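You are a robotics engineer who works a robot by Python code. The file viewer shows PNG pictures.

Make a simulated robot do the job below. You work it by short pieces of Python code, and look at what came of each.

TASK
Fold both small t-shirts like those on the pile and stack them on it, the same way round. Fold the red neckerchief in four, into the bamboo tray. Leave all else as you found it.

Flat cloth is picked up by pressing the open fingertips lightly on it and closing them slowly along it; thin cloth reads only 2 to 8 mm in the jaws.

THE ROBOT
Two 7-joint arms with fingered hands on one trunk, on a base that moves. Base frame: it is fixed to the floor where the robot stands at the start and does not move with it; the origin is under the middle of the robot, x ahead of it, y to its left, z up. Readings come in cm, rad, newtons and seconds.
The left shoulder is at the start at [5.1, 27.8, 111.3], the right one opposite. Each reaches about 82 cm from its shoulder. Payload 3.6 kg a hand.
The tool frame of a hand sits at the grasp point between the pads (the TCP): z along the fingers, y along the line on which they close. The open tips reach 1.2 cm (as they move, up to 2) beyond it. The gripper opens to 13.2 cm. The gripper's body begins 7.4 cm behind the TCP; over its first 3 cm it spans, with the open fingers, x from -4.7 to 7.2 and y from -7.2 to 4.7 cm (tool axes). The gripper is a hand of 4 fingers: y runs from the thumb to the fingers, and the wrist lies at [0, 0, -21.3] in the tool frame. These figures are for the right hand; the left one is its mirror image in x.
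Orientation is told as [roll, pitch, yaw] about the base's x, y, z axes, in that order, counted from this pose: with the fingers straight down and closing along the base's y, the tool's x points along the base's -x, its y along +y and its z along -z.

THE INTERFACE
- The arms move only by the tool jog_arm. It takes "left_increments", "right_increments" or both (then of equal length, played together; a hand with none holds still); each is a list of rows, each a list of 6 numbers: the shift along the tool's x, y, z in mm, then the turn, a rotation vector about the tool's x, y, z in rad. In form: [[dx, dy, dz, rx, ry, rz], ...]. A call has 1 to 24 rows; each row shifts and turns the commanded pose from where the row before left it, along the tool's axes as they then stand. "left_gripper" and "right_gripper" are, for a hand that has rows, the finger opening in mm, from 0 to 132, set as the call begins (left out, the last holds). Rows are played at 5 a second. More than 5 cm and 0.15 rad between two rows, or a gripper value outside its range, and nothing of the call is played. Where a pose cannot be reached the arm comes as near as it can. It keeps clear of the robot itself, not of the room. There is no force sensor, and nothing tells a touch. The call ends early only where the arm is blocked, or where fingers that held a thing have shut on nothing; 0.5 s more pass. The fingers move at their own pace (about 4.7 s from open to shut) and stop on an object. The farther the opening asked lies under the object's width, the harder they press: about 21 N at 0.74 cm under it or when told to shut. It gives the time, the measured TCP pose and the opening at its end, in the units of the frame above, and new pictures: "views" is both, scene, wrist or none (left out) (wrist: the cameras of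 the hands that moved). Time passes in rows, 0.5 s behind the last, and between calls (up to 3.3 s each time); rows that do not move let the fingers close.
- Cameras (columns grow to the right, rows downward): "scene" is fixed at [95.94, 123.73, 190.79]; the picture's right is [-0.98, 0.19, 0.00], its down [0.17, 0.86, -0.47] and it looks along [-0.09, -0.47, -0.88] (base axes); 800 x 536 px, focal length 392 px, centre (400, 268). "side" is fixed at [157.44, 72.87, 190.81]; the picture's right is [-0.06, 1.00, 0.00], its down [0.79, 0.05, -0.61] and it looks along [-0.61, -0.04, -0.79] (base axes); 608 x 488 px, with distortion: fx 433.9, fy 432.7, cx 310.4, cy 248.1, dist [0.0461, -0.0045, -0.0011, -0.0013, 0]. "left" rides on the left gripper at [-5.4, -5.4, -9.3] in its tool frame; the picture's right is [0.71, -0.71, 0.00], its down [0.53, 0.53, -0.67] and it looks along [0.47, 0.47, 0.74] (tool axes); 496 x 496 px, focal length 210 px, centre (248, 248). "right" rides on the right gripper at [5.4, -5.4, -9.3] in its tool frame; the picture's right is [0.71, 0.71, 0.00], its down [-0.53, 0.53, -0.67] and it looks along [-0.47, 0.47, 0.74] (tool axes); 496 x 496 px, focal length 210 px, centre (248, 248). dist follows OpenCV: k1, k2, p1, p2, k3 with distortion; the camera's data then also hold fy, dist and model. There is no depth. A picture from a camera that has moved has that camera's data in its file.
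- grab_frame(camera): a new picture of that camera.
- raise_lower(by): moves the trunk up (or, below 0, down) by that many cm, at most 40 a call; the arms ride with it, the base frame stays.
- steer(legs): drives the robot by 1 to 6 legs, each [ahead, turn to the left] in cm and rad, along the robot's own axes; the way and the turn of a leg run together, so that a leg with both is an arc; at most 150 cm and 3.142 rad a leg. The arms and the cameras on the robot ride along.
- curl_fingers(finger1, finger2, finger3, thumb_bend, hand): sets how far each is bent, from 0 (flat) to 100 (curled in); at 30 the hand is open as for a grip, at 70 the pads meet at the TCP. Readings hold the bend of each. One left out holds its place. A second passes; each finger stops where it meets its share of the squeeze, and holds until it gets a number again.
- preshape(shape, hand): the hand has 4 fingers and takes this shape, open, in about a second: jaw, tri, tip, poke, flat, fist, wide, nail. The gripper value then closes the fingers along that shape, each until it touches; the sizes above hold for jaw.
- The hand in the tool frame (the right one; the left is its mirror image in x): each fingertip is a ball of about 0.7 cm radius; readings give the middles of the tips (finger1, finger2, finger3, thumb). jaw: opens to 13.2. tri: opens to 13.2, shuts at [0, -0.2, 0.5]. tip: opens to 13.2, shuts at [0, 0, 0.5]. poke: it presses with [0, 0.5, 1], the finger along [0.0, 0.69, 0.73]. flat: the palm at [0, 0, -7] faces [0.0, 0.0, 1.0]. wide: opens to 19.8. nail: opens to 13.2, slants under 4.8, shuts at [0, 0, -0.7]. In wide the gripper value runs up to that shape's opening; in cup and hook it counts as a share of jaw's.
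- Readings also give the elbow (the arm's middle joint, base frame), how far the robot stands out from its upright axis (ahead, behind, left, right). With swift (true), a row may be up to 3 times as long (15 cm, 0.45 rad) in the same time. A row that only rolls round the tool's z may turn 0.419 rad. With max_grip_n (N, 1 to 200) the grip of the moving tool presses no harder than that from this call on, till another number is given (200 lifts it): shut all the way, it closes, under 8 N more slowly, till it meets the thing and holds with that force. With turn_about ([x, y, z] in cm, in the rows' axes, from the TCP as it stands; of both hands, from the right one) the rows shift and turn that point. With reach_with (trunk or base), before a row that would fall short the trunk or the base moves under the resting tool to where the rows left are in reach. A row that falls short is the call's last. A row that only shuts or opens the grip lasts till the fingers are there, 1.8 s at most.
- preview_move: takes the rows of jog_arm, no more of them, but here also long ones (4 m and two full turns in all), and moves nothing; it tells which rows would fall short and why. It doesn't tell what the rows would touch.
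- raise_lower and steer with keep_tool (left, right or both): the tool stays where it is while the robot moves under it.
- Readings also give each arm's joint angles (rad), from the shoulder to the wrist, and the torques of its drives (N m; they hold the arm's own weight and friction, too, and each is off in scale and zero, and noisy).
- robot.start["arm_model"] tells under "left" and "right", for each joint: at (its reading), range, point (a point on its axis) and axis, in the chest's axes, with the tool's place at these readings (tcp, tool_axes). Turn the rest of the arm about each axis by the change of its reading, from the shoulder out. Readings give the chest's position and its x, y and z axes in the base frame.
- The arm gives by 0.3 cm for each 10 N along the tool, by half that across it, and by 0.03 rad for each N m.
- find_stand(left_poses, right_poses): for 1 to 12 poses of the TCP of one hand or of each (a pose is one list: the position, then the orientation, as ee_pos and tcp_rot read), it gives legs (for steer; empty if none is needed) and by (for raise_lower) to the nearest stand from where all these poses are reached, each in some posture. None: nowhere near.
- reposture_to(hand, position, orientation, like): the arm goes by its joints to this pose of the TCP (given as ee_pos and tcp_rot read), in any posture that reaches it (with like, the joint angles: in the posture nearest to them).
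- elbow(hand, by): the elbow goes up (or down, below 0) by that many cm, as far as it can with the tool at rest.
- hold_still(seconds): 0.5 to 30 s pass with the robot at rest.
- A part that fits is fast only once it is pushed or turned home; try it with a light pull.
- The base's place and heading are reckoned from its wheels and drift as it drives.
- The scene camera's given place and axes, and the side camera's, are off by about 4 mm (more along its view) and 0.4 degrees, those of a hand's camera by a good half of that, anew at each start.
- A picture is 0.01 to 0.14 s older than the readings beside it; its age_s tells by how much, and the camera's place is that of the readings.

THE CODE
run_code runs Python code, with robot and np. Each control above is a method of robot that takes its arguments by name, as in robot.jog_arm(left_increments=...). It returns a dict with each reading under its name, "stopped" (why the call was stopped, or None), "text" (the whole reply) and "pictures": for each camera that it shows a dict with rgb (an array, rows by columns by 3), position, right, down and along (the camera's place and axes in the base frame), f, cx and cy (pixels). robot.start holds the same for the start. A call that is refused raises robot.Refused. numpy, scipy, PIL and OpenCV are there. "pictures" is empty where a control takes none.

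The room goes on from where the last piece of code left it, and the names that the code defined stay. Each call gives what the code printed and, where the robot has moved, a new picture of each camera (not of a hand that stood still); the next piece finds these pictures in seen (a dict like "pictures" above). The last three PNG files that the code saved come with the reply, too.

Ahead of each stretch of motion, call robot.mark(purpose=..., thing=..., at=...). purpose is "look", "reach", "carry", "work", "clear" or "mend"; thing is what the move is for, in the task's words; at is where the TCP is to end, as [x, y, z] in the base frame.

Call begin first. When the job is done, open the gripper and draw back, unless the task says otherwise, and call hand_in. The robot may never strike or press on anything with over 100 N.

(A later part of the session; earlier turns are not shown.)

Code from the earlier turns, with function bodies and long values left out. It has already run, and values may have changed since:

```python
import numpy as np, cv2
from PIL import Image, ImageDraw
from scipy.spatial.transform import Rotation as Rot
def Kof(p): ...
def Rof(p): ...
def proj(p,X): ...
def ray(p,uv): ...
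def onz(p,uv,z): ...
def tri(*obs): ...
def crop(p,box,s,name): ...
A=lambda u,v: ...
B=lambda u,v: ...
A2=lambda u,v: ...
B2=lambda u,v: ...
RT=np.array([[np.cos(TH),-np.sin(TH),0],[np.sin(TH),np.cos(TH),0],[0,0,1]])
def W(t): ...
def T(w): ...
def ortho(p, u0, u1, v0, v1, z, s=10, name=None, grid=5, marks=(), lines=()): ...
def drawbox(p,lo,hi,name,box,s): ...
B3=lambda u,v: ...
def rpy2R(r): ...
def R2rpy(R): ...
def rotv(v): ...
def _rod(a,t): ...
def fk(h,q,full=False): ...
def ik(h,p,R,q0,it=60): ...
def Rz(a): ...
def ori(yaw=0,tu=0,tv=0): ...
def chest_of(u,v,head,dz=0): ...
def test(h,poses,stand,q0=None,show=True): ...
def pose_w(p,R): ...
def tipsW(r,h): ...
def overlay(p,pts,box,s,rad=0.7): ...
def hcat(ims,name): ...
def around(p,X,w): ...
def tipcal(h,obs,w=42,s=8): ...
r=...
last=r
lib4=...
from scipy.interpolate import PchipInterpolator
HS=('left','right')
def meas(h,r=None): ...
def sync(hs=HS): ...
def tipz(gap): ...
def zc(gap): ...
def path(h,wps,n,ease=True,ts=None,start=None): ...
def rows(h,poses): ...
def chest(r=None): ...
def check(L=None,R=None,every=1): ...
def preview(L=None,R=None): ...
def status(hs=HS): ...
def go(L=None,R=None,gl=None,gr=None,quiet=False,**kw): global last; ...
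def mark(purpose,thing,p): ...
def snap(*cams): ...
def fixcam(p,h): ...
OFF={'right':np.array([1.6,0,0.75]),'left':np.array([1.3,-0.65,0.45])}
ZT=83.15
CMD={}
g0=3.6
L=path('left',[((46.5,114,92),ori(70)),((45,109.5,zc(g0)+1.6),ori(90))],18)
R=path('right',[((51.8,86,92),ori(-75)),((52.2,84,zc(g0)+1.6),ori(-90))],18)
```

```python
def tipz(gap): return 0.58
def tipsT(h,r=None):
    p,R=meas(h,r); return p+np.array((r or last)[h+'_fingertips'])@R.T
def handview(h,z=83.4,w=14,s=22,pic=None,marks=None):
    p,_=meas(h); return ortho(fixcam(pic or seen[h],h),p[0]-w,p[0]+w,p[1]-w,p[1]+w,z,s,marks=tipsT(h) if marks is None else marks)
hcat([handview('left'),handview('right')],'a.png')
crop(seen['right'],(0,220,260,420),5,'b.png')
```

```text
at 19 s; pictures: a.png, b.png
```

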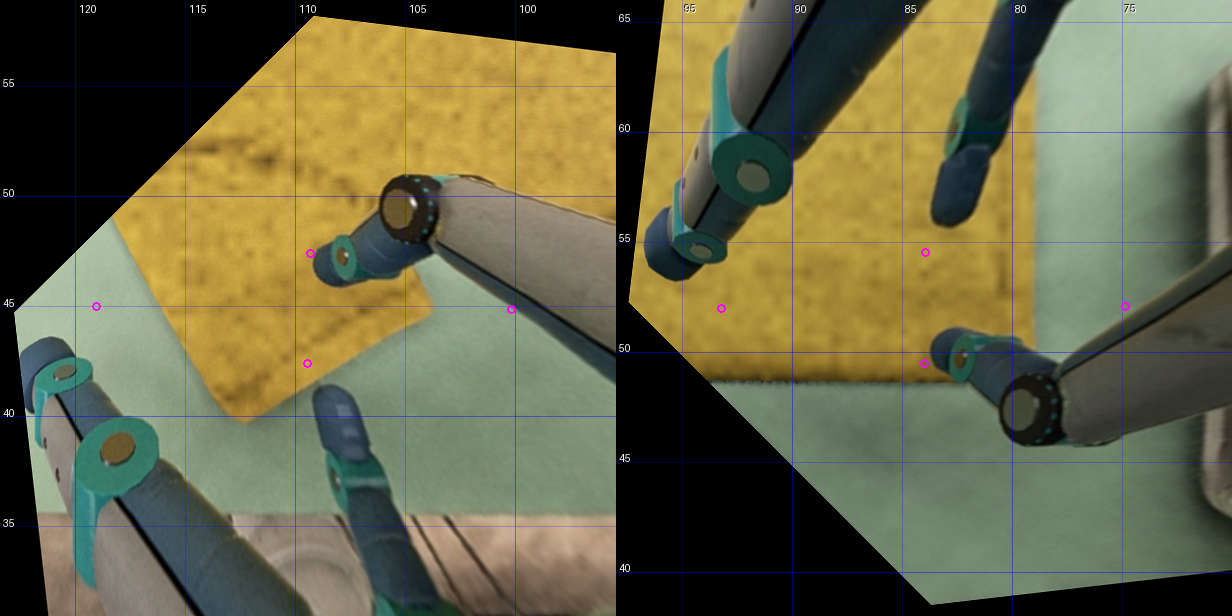

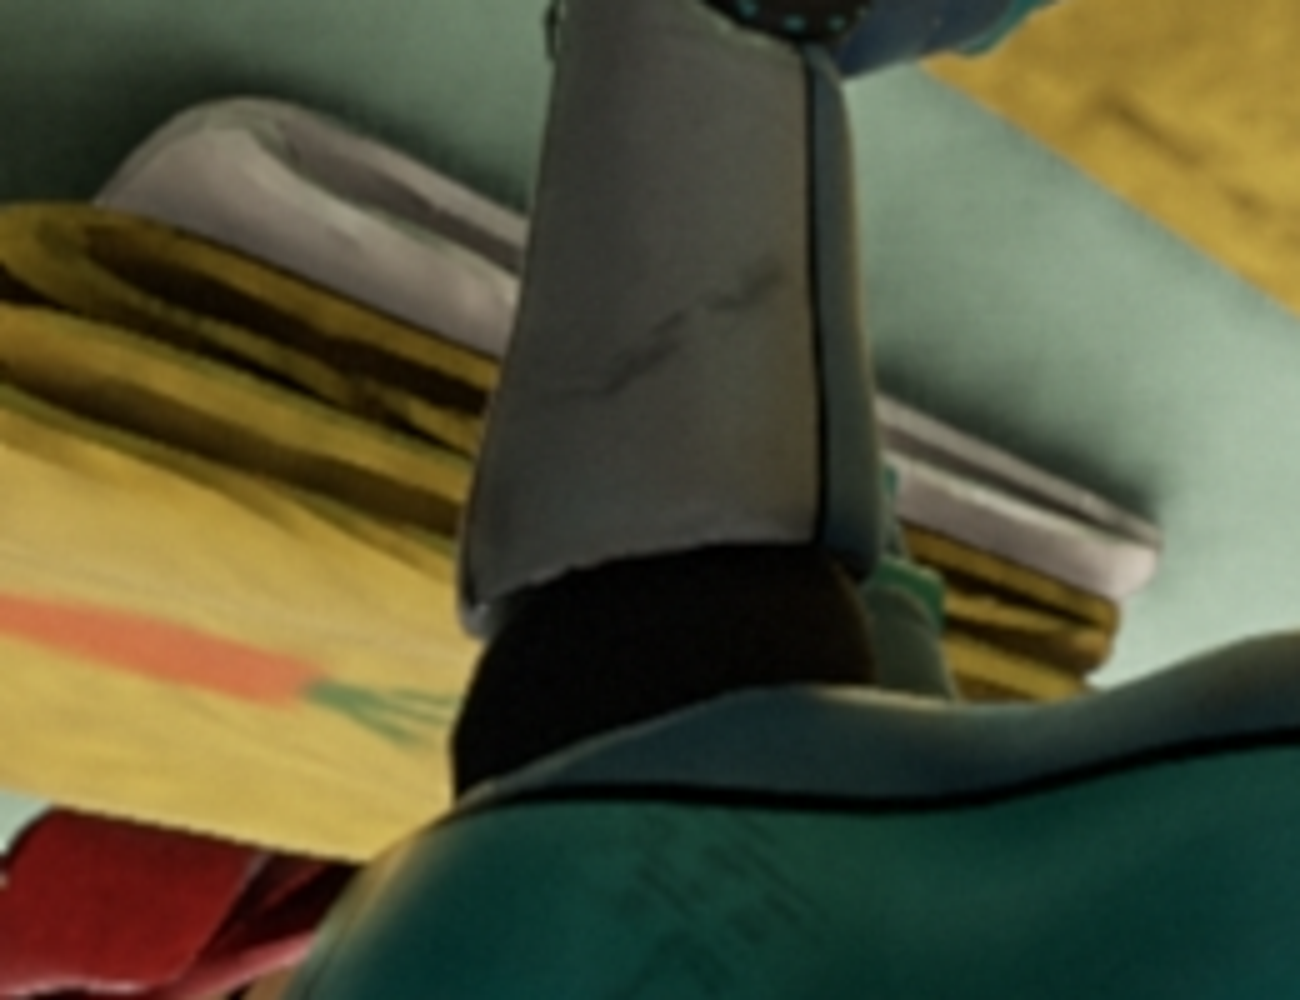

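```python
L=path('left',[((45.1,109.5,84.4),ori(90))],5)
R=path('right',[((52.3,84,84.3),ori(-90))],5)
go(L,R)
```

```text
left at [ 45.03 109.48  84.5 ] err [-0.07 -0.02  0.1 ] rot [-0.    -0.002 -0.005] gap 3.56 tips [-0.01  2.51  0.59] [ 0.08 -2.46  0.54] tq [9.68, 1.92, 6.55, 0.8]
right at [52.17 83.98 84.49] err [-0.13 -0.02  0.19] rot [-0.005  0.003 -0.001] gap 3.53 tips [-0.06  2.54  0.65] [-0.02 -2.5   0.58] tq [14.28, 3.39, 5.89, -0.36]
at 21 s; pictures: scene, right, left, side
```

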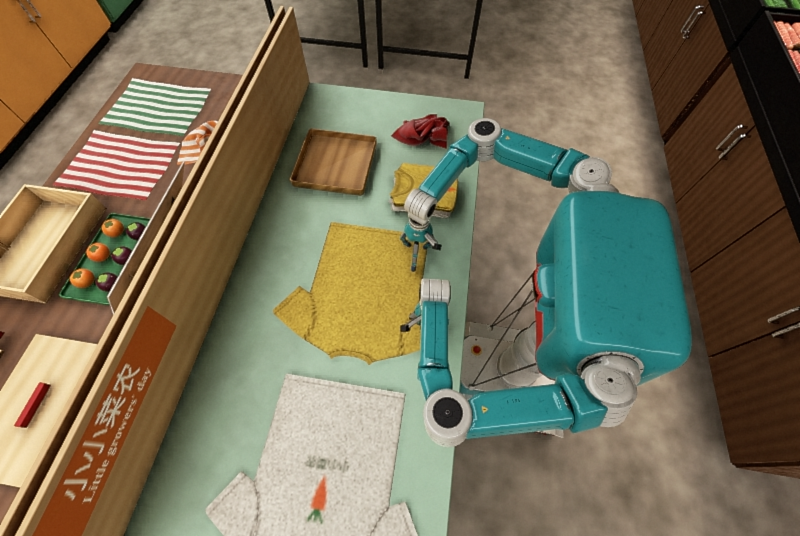

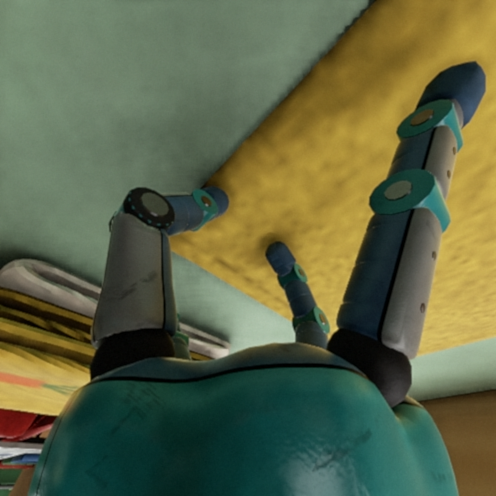

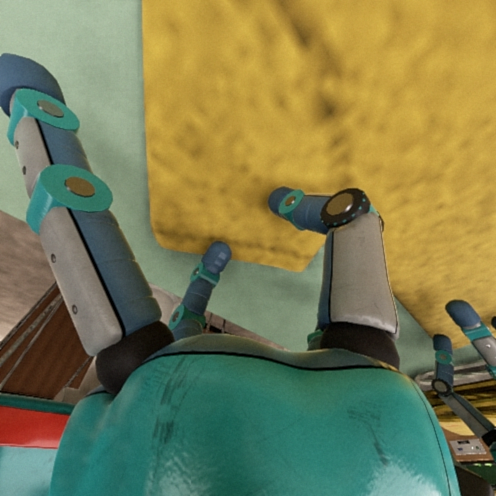

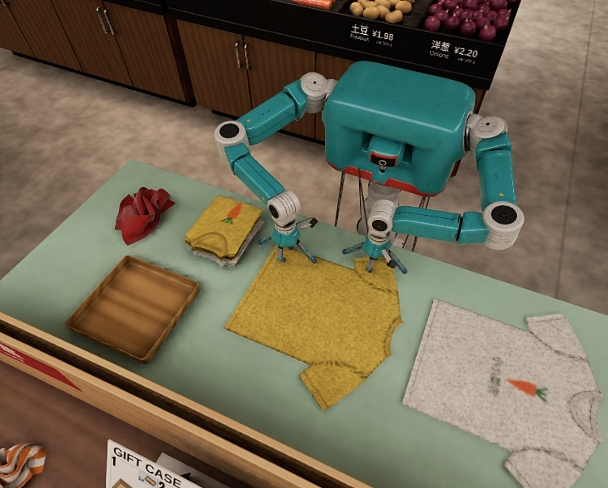

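```python
def rel(h,d,n=2): return path(h,[(CMD[h][0]+np.array(d,float),CMD[h][1])],n)
go(rel('left',(0,0,-.35)),rel('right',(0,0,-.35)))
```

```text
left at [ 45.02 109.49  84.16] err [-0.08 -0.01  0.11] rot [-0.    -0.002 -0.005] gap 3.56 tips [-0.01  2.51  0.59] [ 0.08 -2.46  0.54] tq [9.72, 2.29, 6.11, 0.7]
right at [52.16 83.98 84.29] err [-0.14 -0.02  0.34] rot [-0.003  0.002 -0.002] gap 3.56 tips [0.02 2.43 0.53] [-0.02 -2.5   0.58] tq [13.83, 3.34, 5.3, -0.3]
at 21 s; pictures: scene, left, side
```

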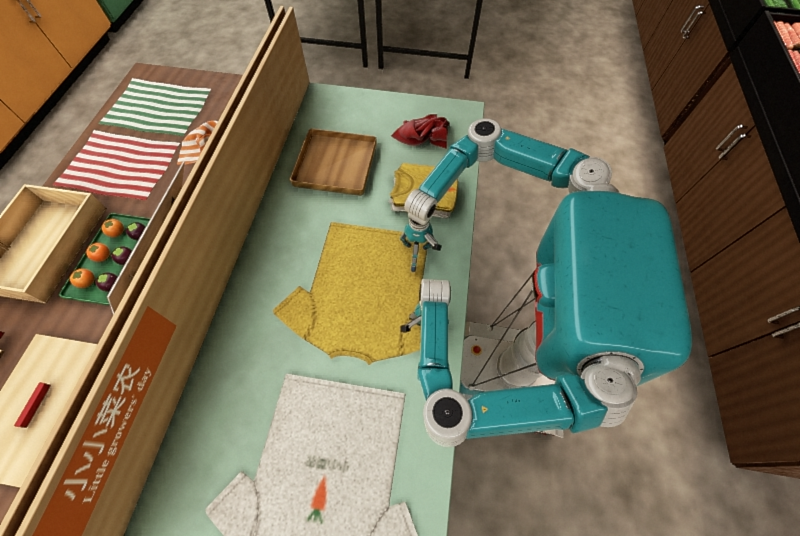

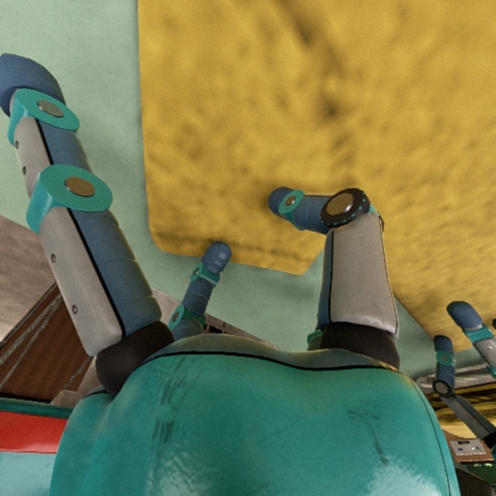

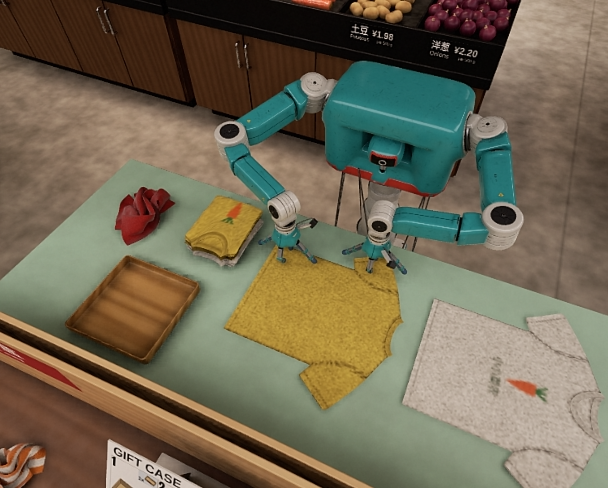

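```python
go(rel('left',(0,0,-.4)),rel('right',(0,0,-.1)))
```

```text
left at [ 44.97 109.47  84.02] err [-0.13 -0.03  0.37] rot [-0.002 -0.004 -0.005] gap 3.64 tips [-0.02  2.36  0.44] [ 0.08 -2.46  0.54] tq [7.94, 2.36, 4.37, 0.89]
right at [52.13 83.98 84.25] err [-0.17 -0.02  0.4 ] rot [-0.003  0.    -0.002] gap 3.6 tips [-0.03  2.51  0.48] [-0.02 -2.5   0.58] tq [13.14, 3.11, 4.8, -0.22]
at 22 s; pictures: scene, side
```

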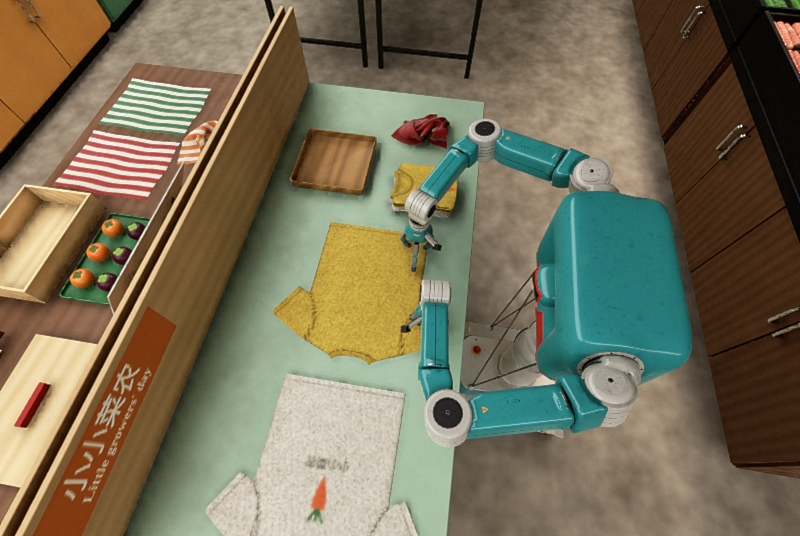

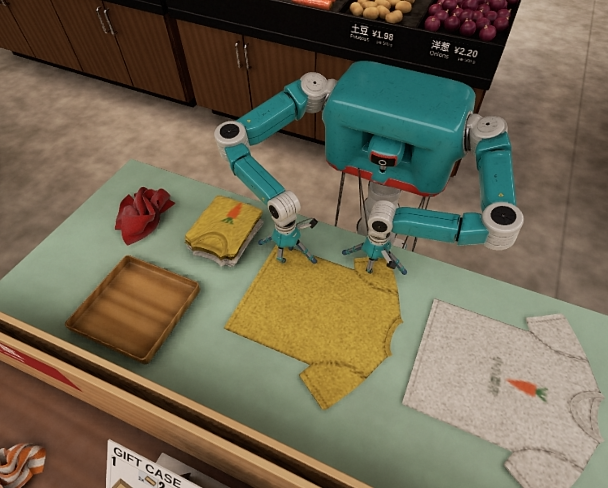

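```python
go(rel('left',(0,0,-.06),8),rel('right',(0,0,-.08),8),gl=0,gr=0)
pp=snap('left','right')
hcat([Image.fromarray(pp[h]['rgb']).crop((130,120,370,360)).resize((720,720),Image.BICUBIC) for h in HS],'a.png')
```

```text
left at [ 45.05 109.41  84.09] err [-0.05 -0.09  0.5 ] rot [-0.001 -0.007 -0.005] gap 0.0 tips [-0.04  0.77  0.57] [-0.08 -0.46  0.65] tq [7.59, 1.83, 3.24, 0.88]
right at [52.14 84.   84.32] err [-0.16 -0.    0.55] rot [-0.003  0.    -0.002] gap 0.0 tips [0.   1.03 0.57] [ 0.06 -0.26  0.61] tq [11.32, 3.14, 3.63, -1.02]
at 27 s; pictures: scene, right, left, side, a.png
```

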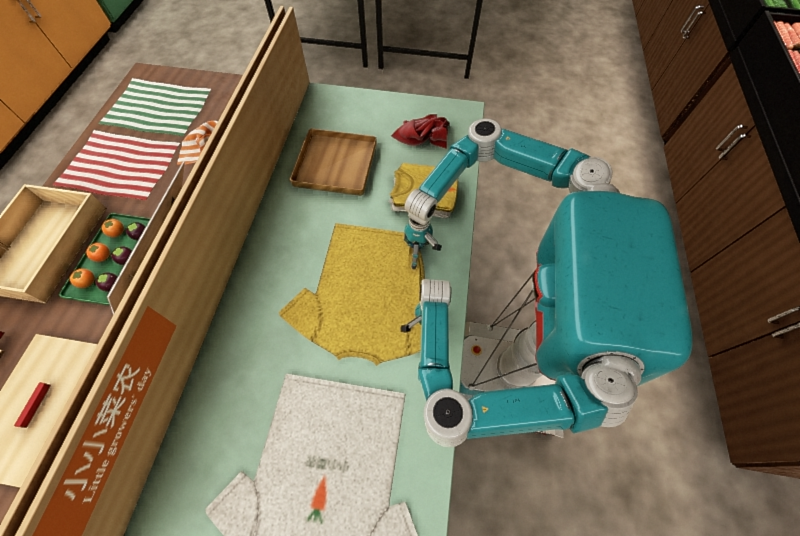

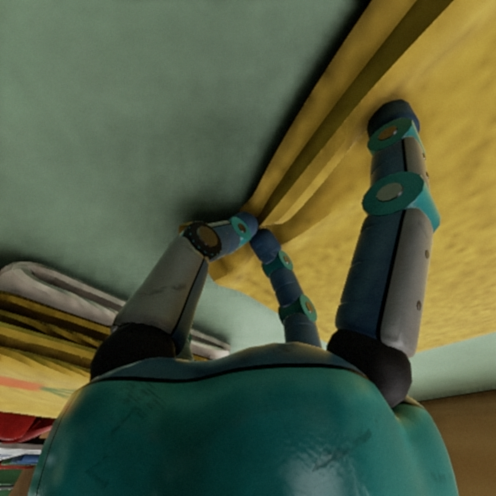

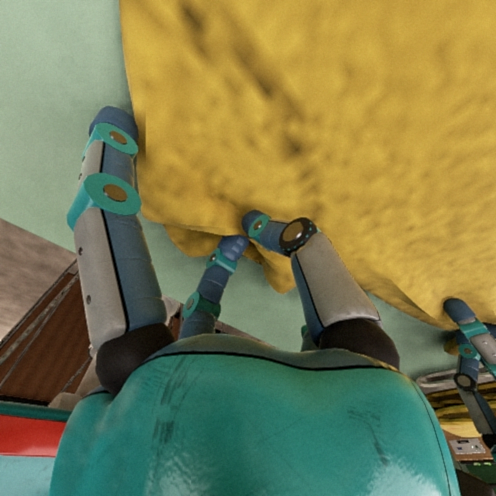

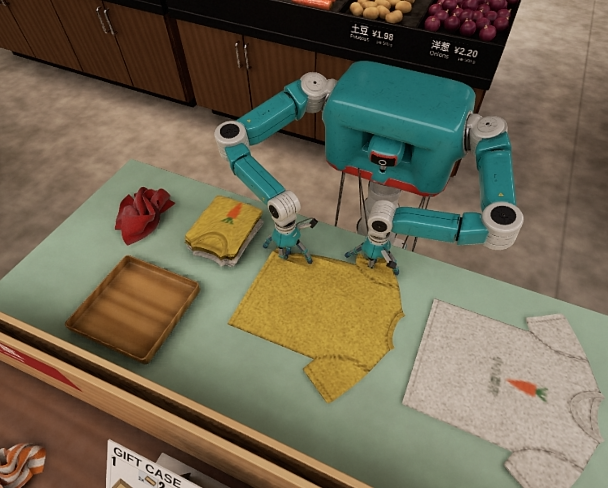

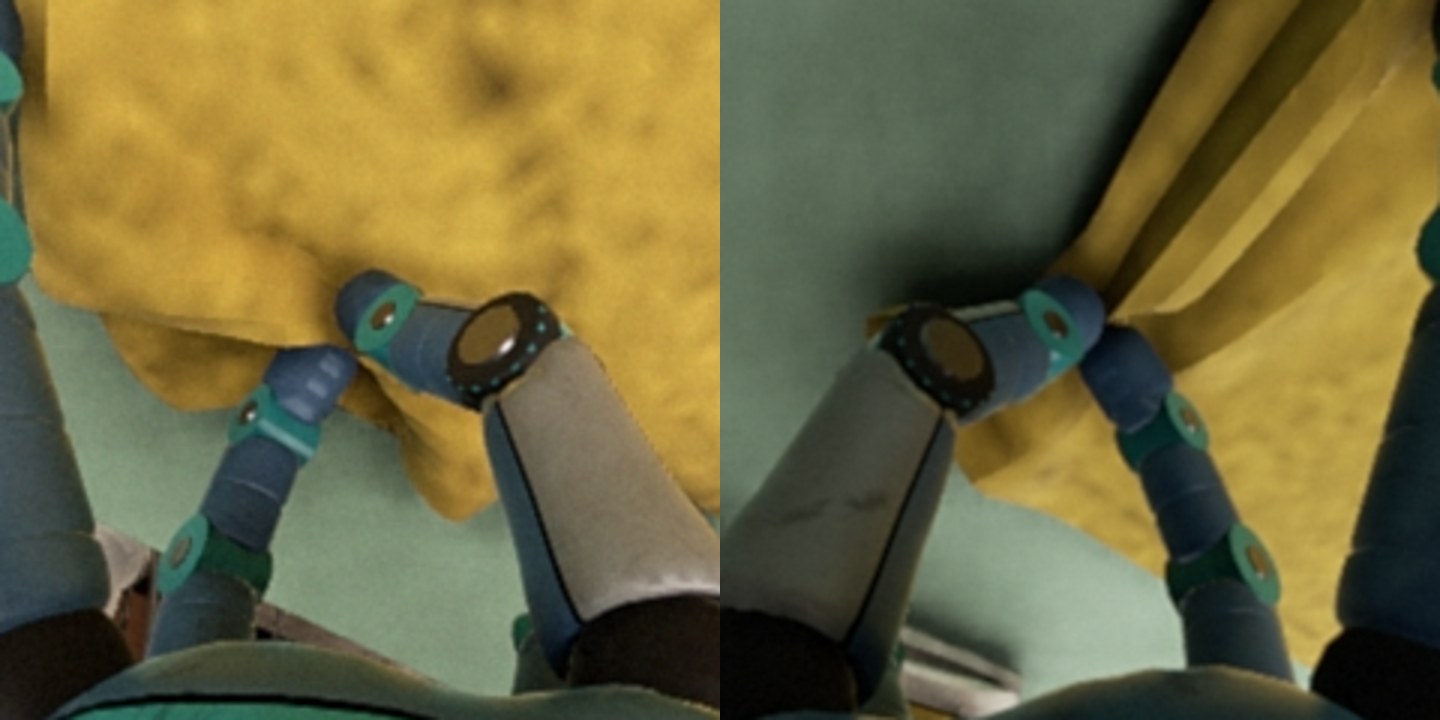

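```python
for h in HS: print(last[h+'_fingertips'],last[h+'_bend'])
mark('work','yellow t-shirt',(42,109.5,87.5))
L=path('left',[((45.0,109.5,85.3),ori(90)),((42.5,109.7,87.5),ori(90))],6)
R=path('right',[((52.2,84,85.3),ori(-90)),((49.7,84.2,87.3),ori(-90))],6)
go(L,R)
for h in HS: print(last[h+'_fingertips'],last[h+'_bend'])
```

```text
[[-7.66, -0.03, 0.44], [-0.04, 0.77, 0.57], [8.24, 0.02, 0.2], [-0.08, -0.46, 0.65]] [27.0, 69.0, 19.0, 70.0]
[[7.65, 0.05, 0.34], [0.0, 1.03, 0.57], [-7.62, -0.01, 0.4], [0.06, -0.26, 0.61]] [26.0, 68.0, 27.0, 70.0]
left at [ 42.42 109.69  87.6 ] err [-0.08 -0.01  0.1 ] rot [ 0.002 -0.002 -0.005] gap 0.0 tips [-0.04  0.77  0.57] [-0.08 -0.46  0.65] tq [9.24, 1.97, 6.33, 1.08]
right at [49.54 84.17 87.57] err [-0.16 -0.03  0.27] rot [-0.005  0.003 -0.002] gap 0.0 tips [0.   1.03 0.57] [ 0.06 -0.26  0.61] tq [13.85, 3.34, 5.54, -0.76]
[[-7.45, -0.05, 0.45], [-0.04, 0.77, 0.57], [8.33, 0.03, 0.17], [-0.08, -0.46, 0.65]] [28.0, 69.0, 19.0, 70.0]
[[7.49, -0.06, 0.34], [0.0, 1.03, 0.57], [-7.62, -0.01, 0.4], [0.06, -0.26, 0.61]] [28.0, 68.0, 27.0, 70.0]
at 29 s; pictures: scene, right, left, side
```

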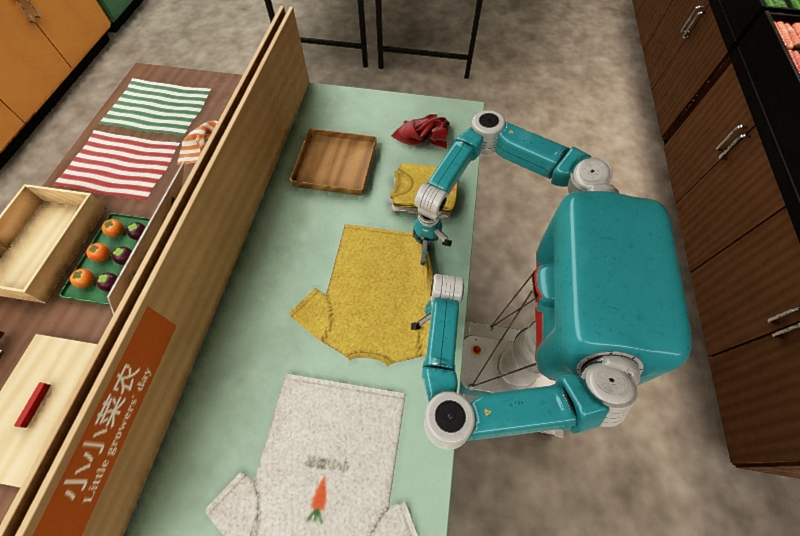

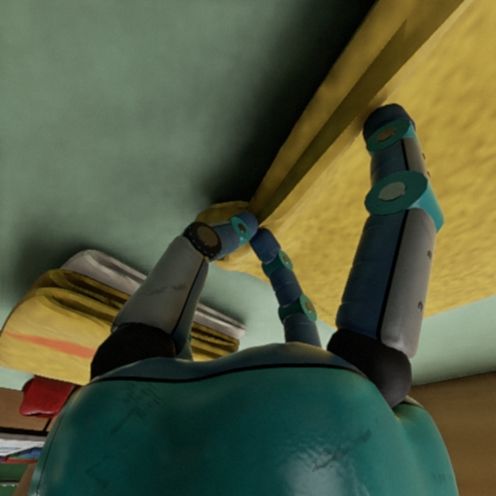

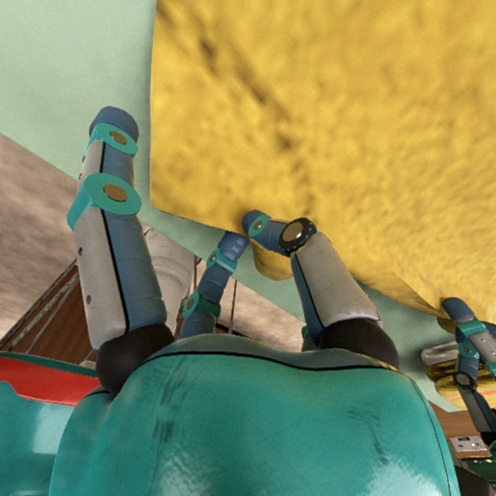

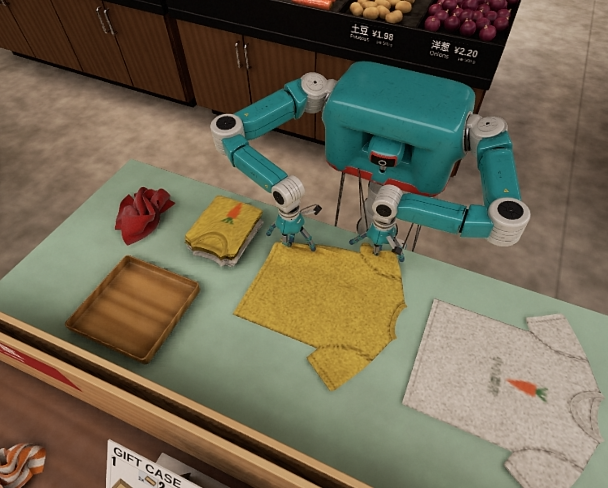

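```python
def maps(u0=30,u1=95,v0=68,v1=133,z=83.4,s=10,name='a.png',pics=None,**k):
    pics=pics or seen
    hcat([ortho(pics[c],u0,u1,v0,v1,z,s,**k) for c in ('scene','side')],name)
maps()
```

```text
at 29 s; pictures: a.png
```

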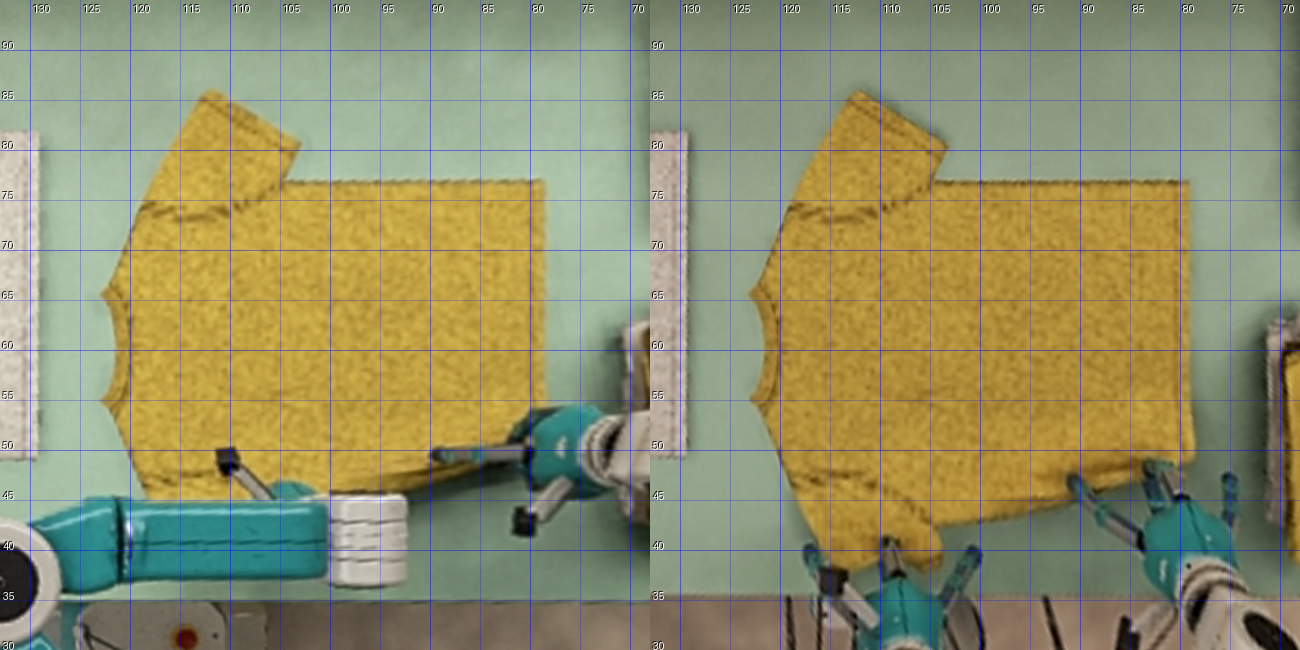

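```python
L=path('left',[((33.1,110.2,87.6),ori(90)),((36.5,110.2,92),ori(90,-8)),((43,110.2,93.3),ori(90,-18)),((48.5,110.2,90.5),ori(90,-27)),((50.8,110.2,87.0),ori(90,-32))],24,ts=[8,11.5,15.5,20,24])
R=path('right',[((40.2,84.7,87.3),ori(-90)),((40.9,84.7,87.6),ori(-90,-10)),((42.3,84.7,87.7),ori(-90,-22)),((43.8,84.7,87.1),ori(-90,-34)),((44.6,84.7,86.4),ori(-90,-42))],24,ts=[8,11.5,15.5,20,24])
check(L,R); t=preview(L,R)
```

```text
left ik err max 0.02 qmin [ 1.46  0.4  -1.33  0.95 -1.66  1.51  0.89] qmax [ 1.51  0.73 -1.21  2.28 -1.22  1.84  1.9 ] step 2.6 cm 0.054 rad
right ik err max 0.02 qmin [ 1.32  0.61 -1.26  1.25  1.48 -1.92  0.94] qmax [ 1.36  0.93 -1.22  2.16  2.   -1.53  1.47] step 1.4 cm 0.065 rad
every row is in reach
left fingertips at the last pose, as now bent (base frame): [[87.0, 94.1, 86.3], [83.7, 87.3, 86.6], [81.7, 79.2, 86.6], [84.7, 86.9, 85.9]]
right fingertips at the last pose, as now bent (base frame): [[71.8, 71.8, 85.6], [69.8, 64.5, 84.7], [66.6, 57.6, 85.5], [68.9, 64.9, 85.6]]
at 33 s; pictures: scene, side
```

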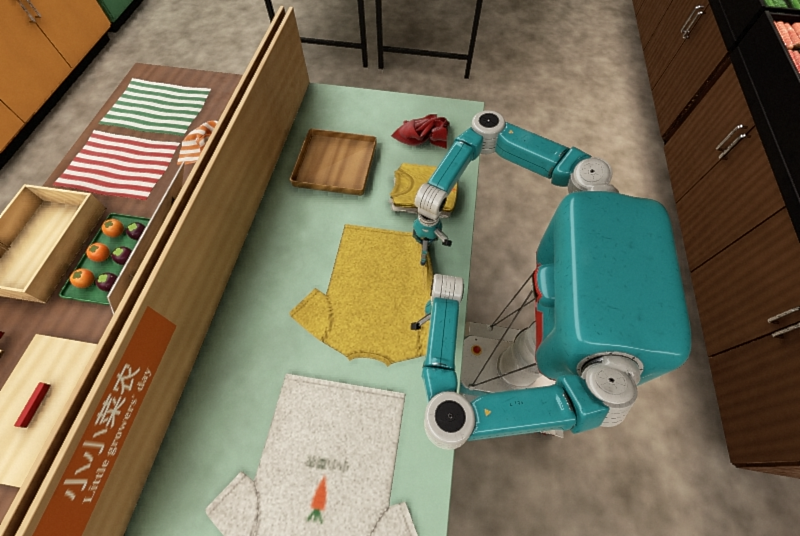

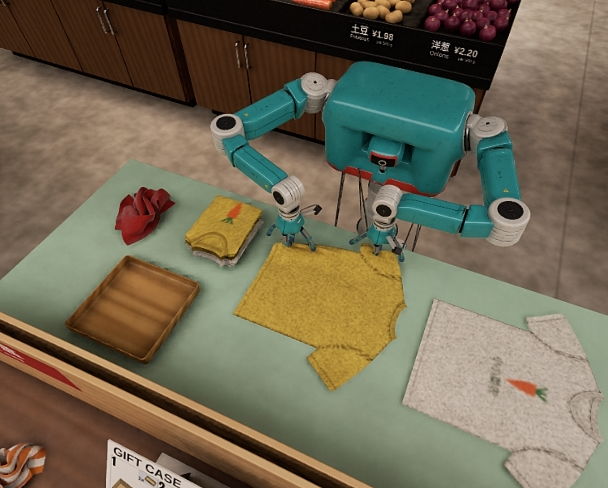

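```python
L=path('left',[((33.1,110.2,87.6),ori(90)),((36.8,110.2,91.3),ori(90,-8)),((43,110.2,92.6),ori(90,-18)),((48.5,110.2,90.3),ori(90,-27)),((50.8,110.2,87.0),ori(90,-32))],24,ts=[8,11.5,15.5,20,24])
mark('work','yellow t-shirt',(50.8,110.2,87))
go(L,R)
pp=snap('scene','side'); maps(pics=pp)
```

```text
left at [ 50.63 110.17  87.09] err [-0.17 -0.03  0.09] rot [-0.002 -0.001 -0.002] gap 0.0 tips [0.05 0.95 0.64] [ 0.02 -0.48  0.61] tq [11.71, 2.76, 5.16, 0.91]
right at [44.46 84.72 86.56] err [-0.14  0.02  0.16] rot [-0.002 -0.002 -0.004] gap 0.0 tips [-0.07  0.89  0.51] [ 0.06 -0.26  0.61] tq [15.33, 3.25, 4.55, -0.43]
at 40 s; pictures: scene, right, left, side, a.png
```

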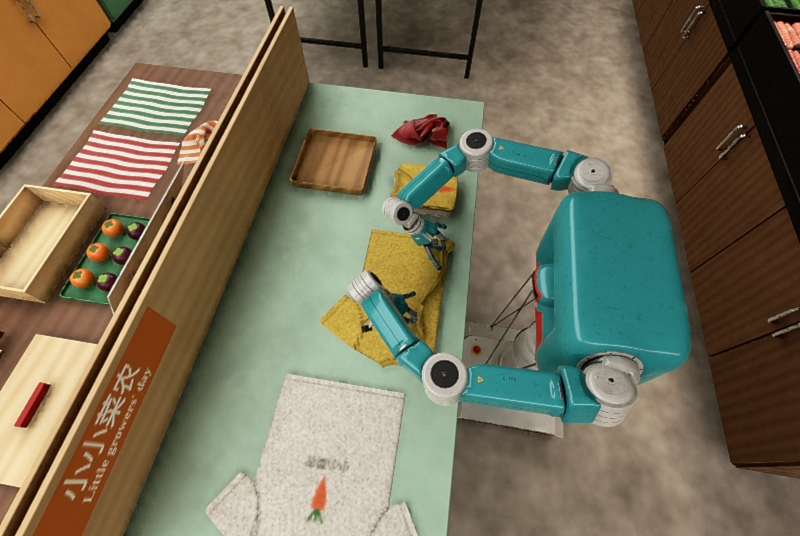

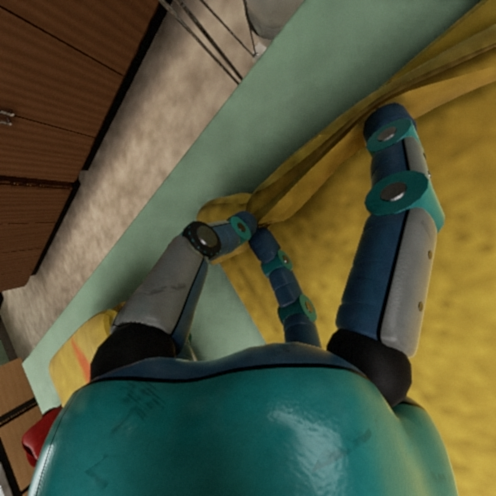

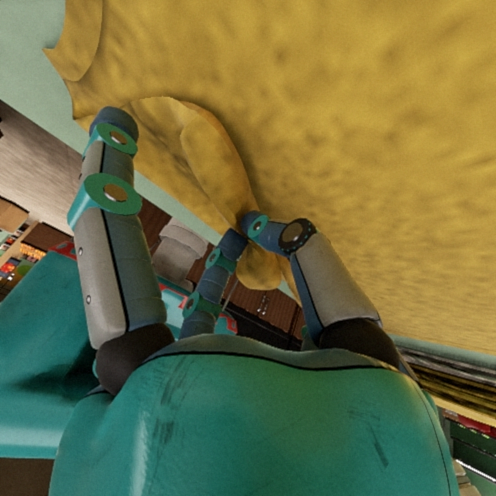

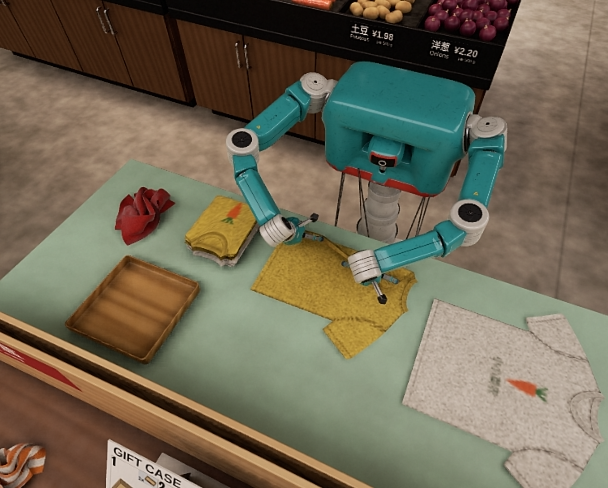

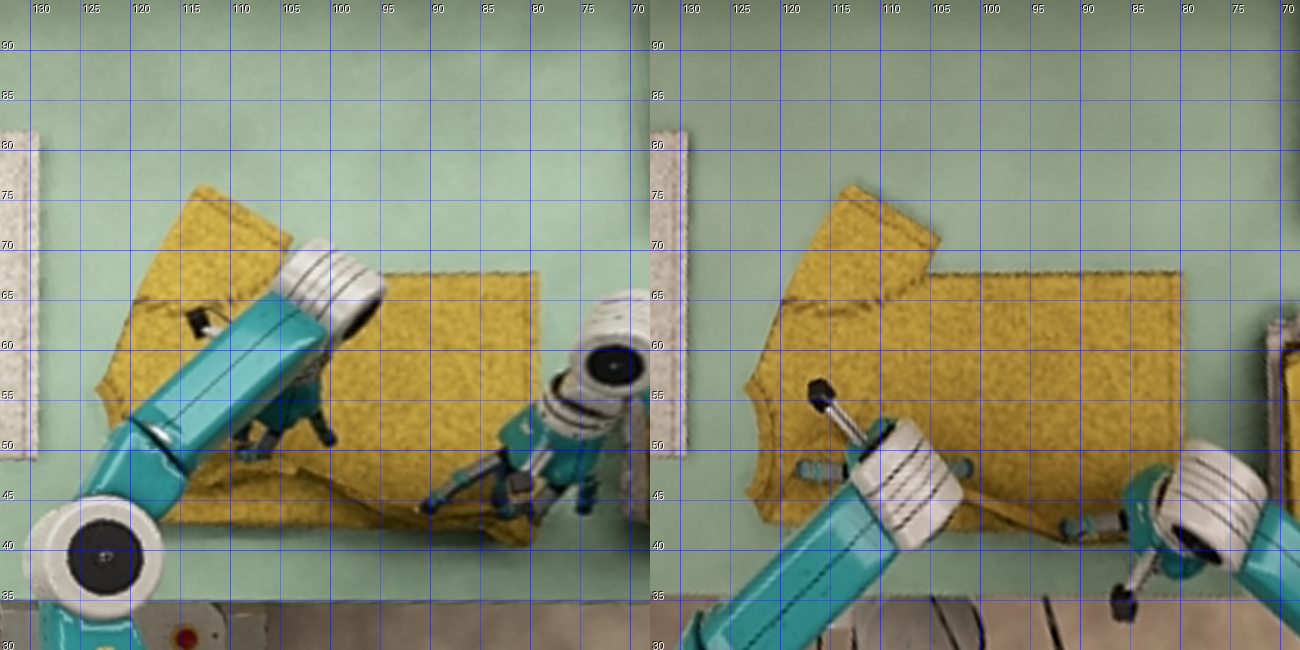

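```python
crop(seen['right'],(150,0,496,346),3.2,'a.png')
crop(seen['left'],(30,20,350,340),3.2,'b.png')
crop(seen['scene'],(370,210,470,380),7,'c.png')
```

```text
at 40 s; pictures: a.png, b.png, c.png
```

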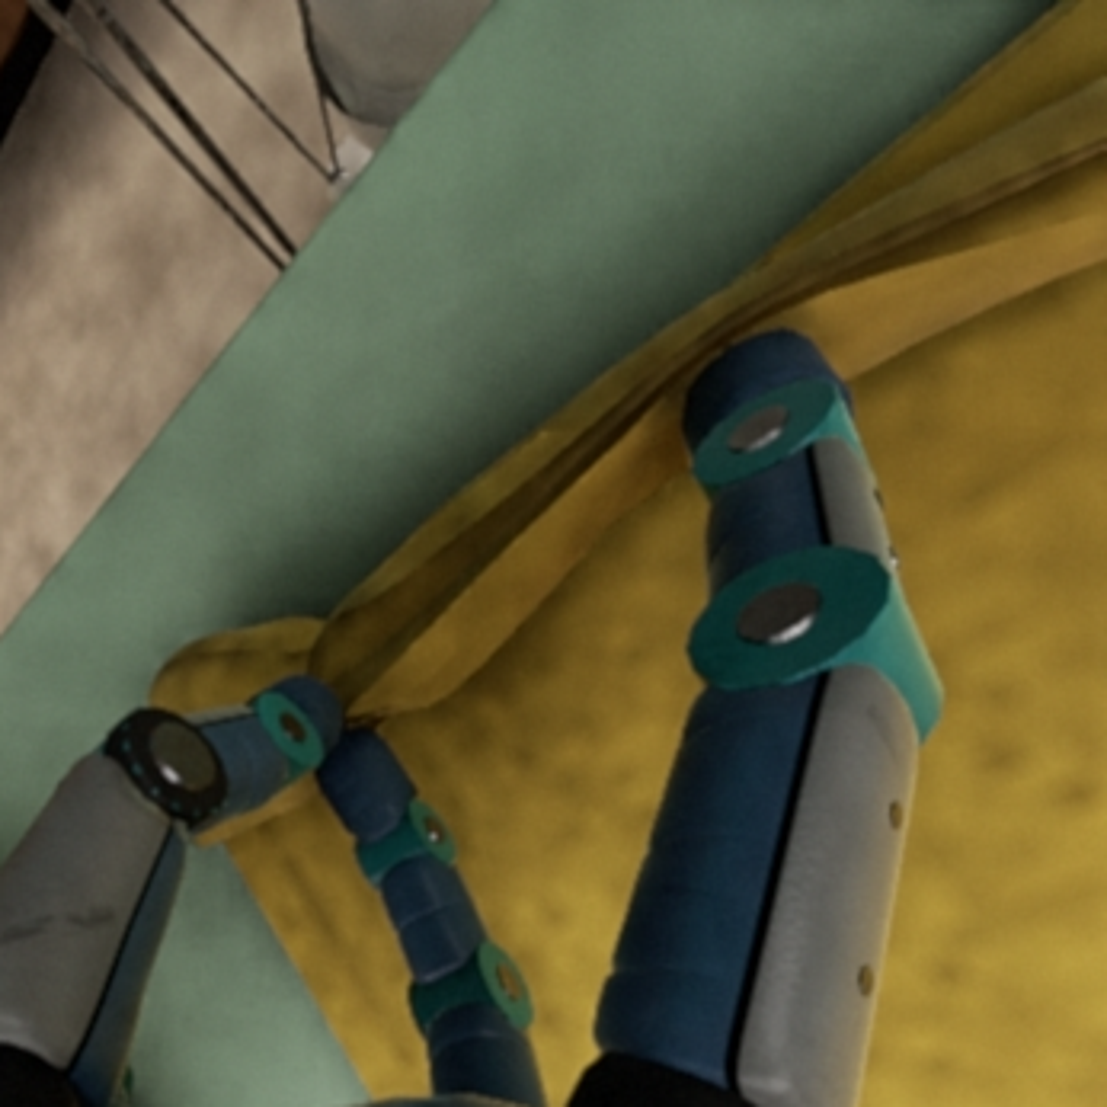

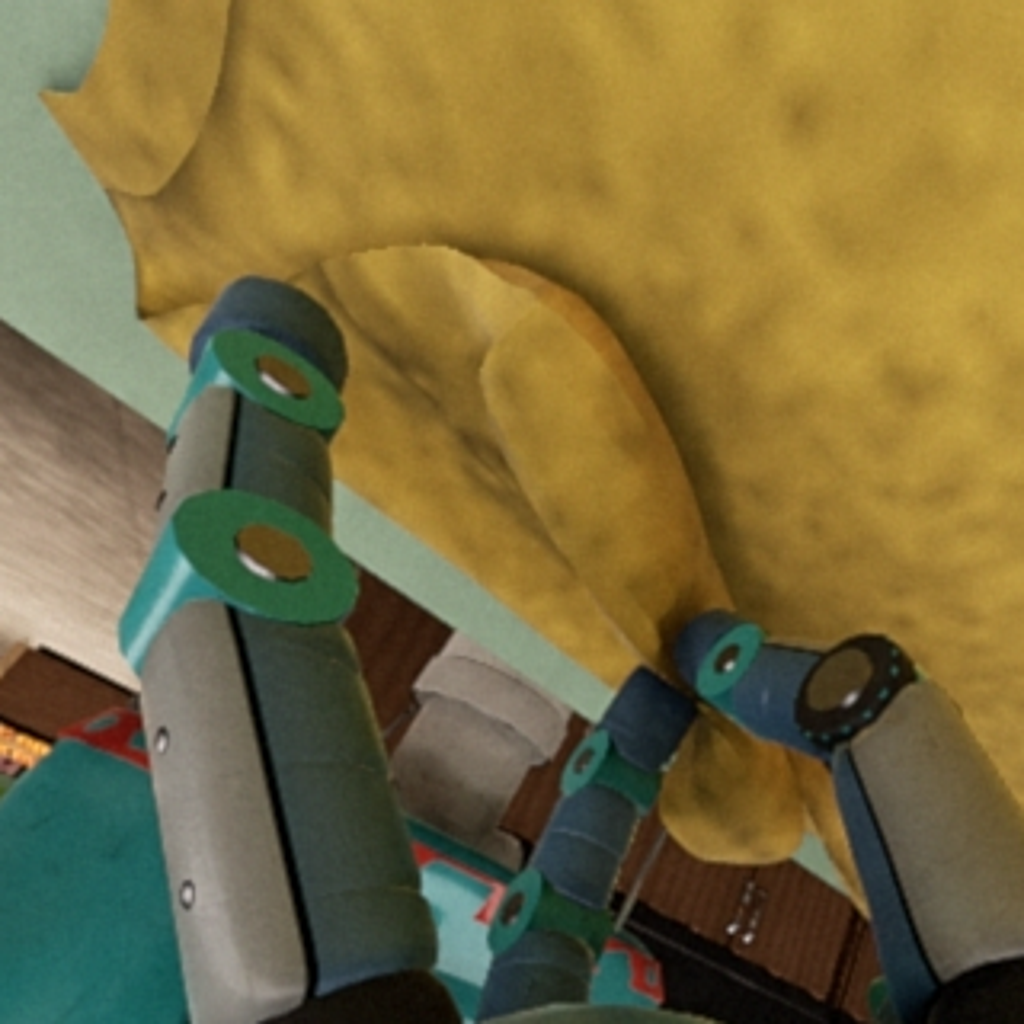

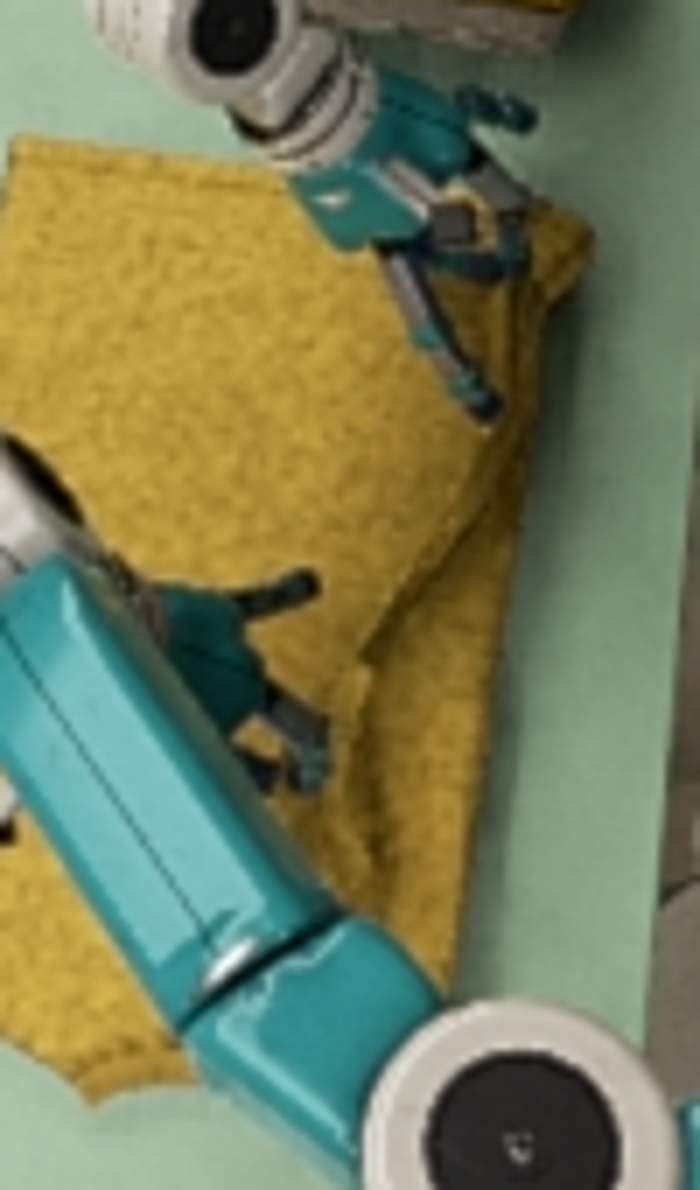

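```python
go(path('left',[((51.6,110.2,85.8),ori(90,-36))],3),path('right',[((45.6,84.7,85.9),ori(-90,-45))],3),quiet=True)
mark('clear','yellow t-shirt',(56,110.2,91))
L=path('left',[((52.0,110.2,86.2),ori(90,-36)),((54.5,110.2,87.8),ori(90,-25)),((57,110.2,93),ori(90,-5))],14,ts=[4,9,14],ease=False)
R=path('right',[((46.0,84.7,86.4),ori(-90,-45)),((49,84.7,87.8),ori(-90,-32)),((54,84.7,93),ori(-90,-5))],14,ts=[4,9,14],ease=False)
check(L,R)
go(L,R,gl=30,gr=30)
pp=snap('scene','side'); maps(pics=pp)
```

```text
left ik err max 0.02 qmin [ 1.47  0.28 -1.31  0.67 -1.43  1.61  0.74] qmax [ 1.61  0.55 -1.3   1.21 -1.22  1.92  1.01] step 1.4 cm 0.070 rad
right ik err max 0.02 qmin [ 1.43  0.56 -1.47  1.08  1.81 -1.89  0.8 ] qmax [ 1.64  0.8  -1.43  1.48  2.15 -1.51  0.98] step 1.8 cm 0.094 rad
left at [ 56.96 110.19  93.11] err [-0.04 -0.01  0.11] rot [ 0.003 -0.    -0.004] gap 3.17 tips [-0.04  2.19  0.47] [-0.01 -2.21  0.47] tq [12.37, 2.81, 6.46, 0.2]
right at [53.9  84.74 93.28] err [-0.1   0.04  0.28] rot [-0.002  0.002 -0.002] gap 3.06 tips [-0.08  2.15  0.45] [ 0.06 -2.25  0.57] tq [14.95, 3.19, 5.22, -2.0]
at 49 s; pictures: scene, right, left, side, a.png
```

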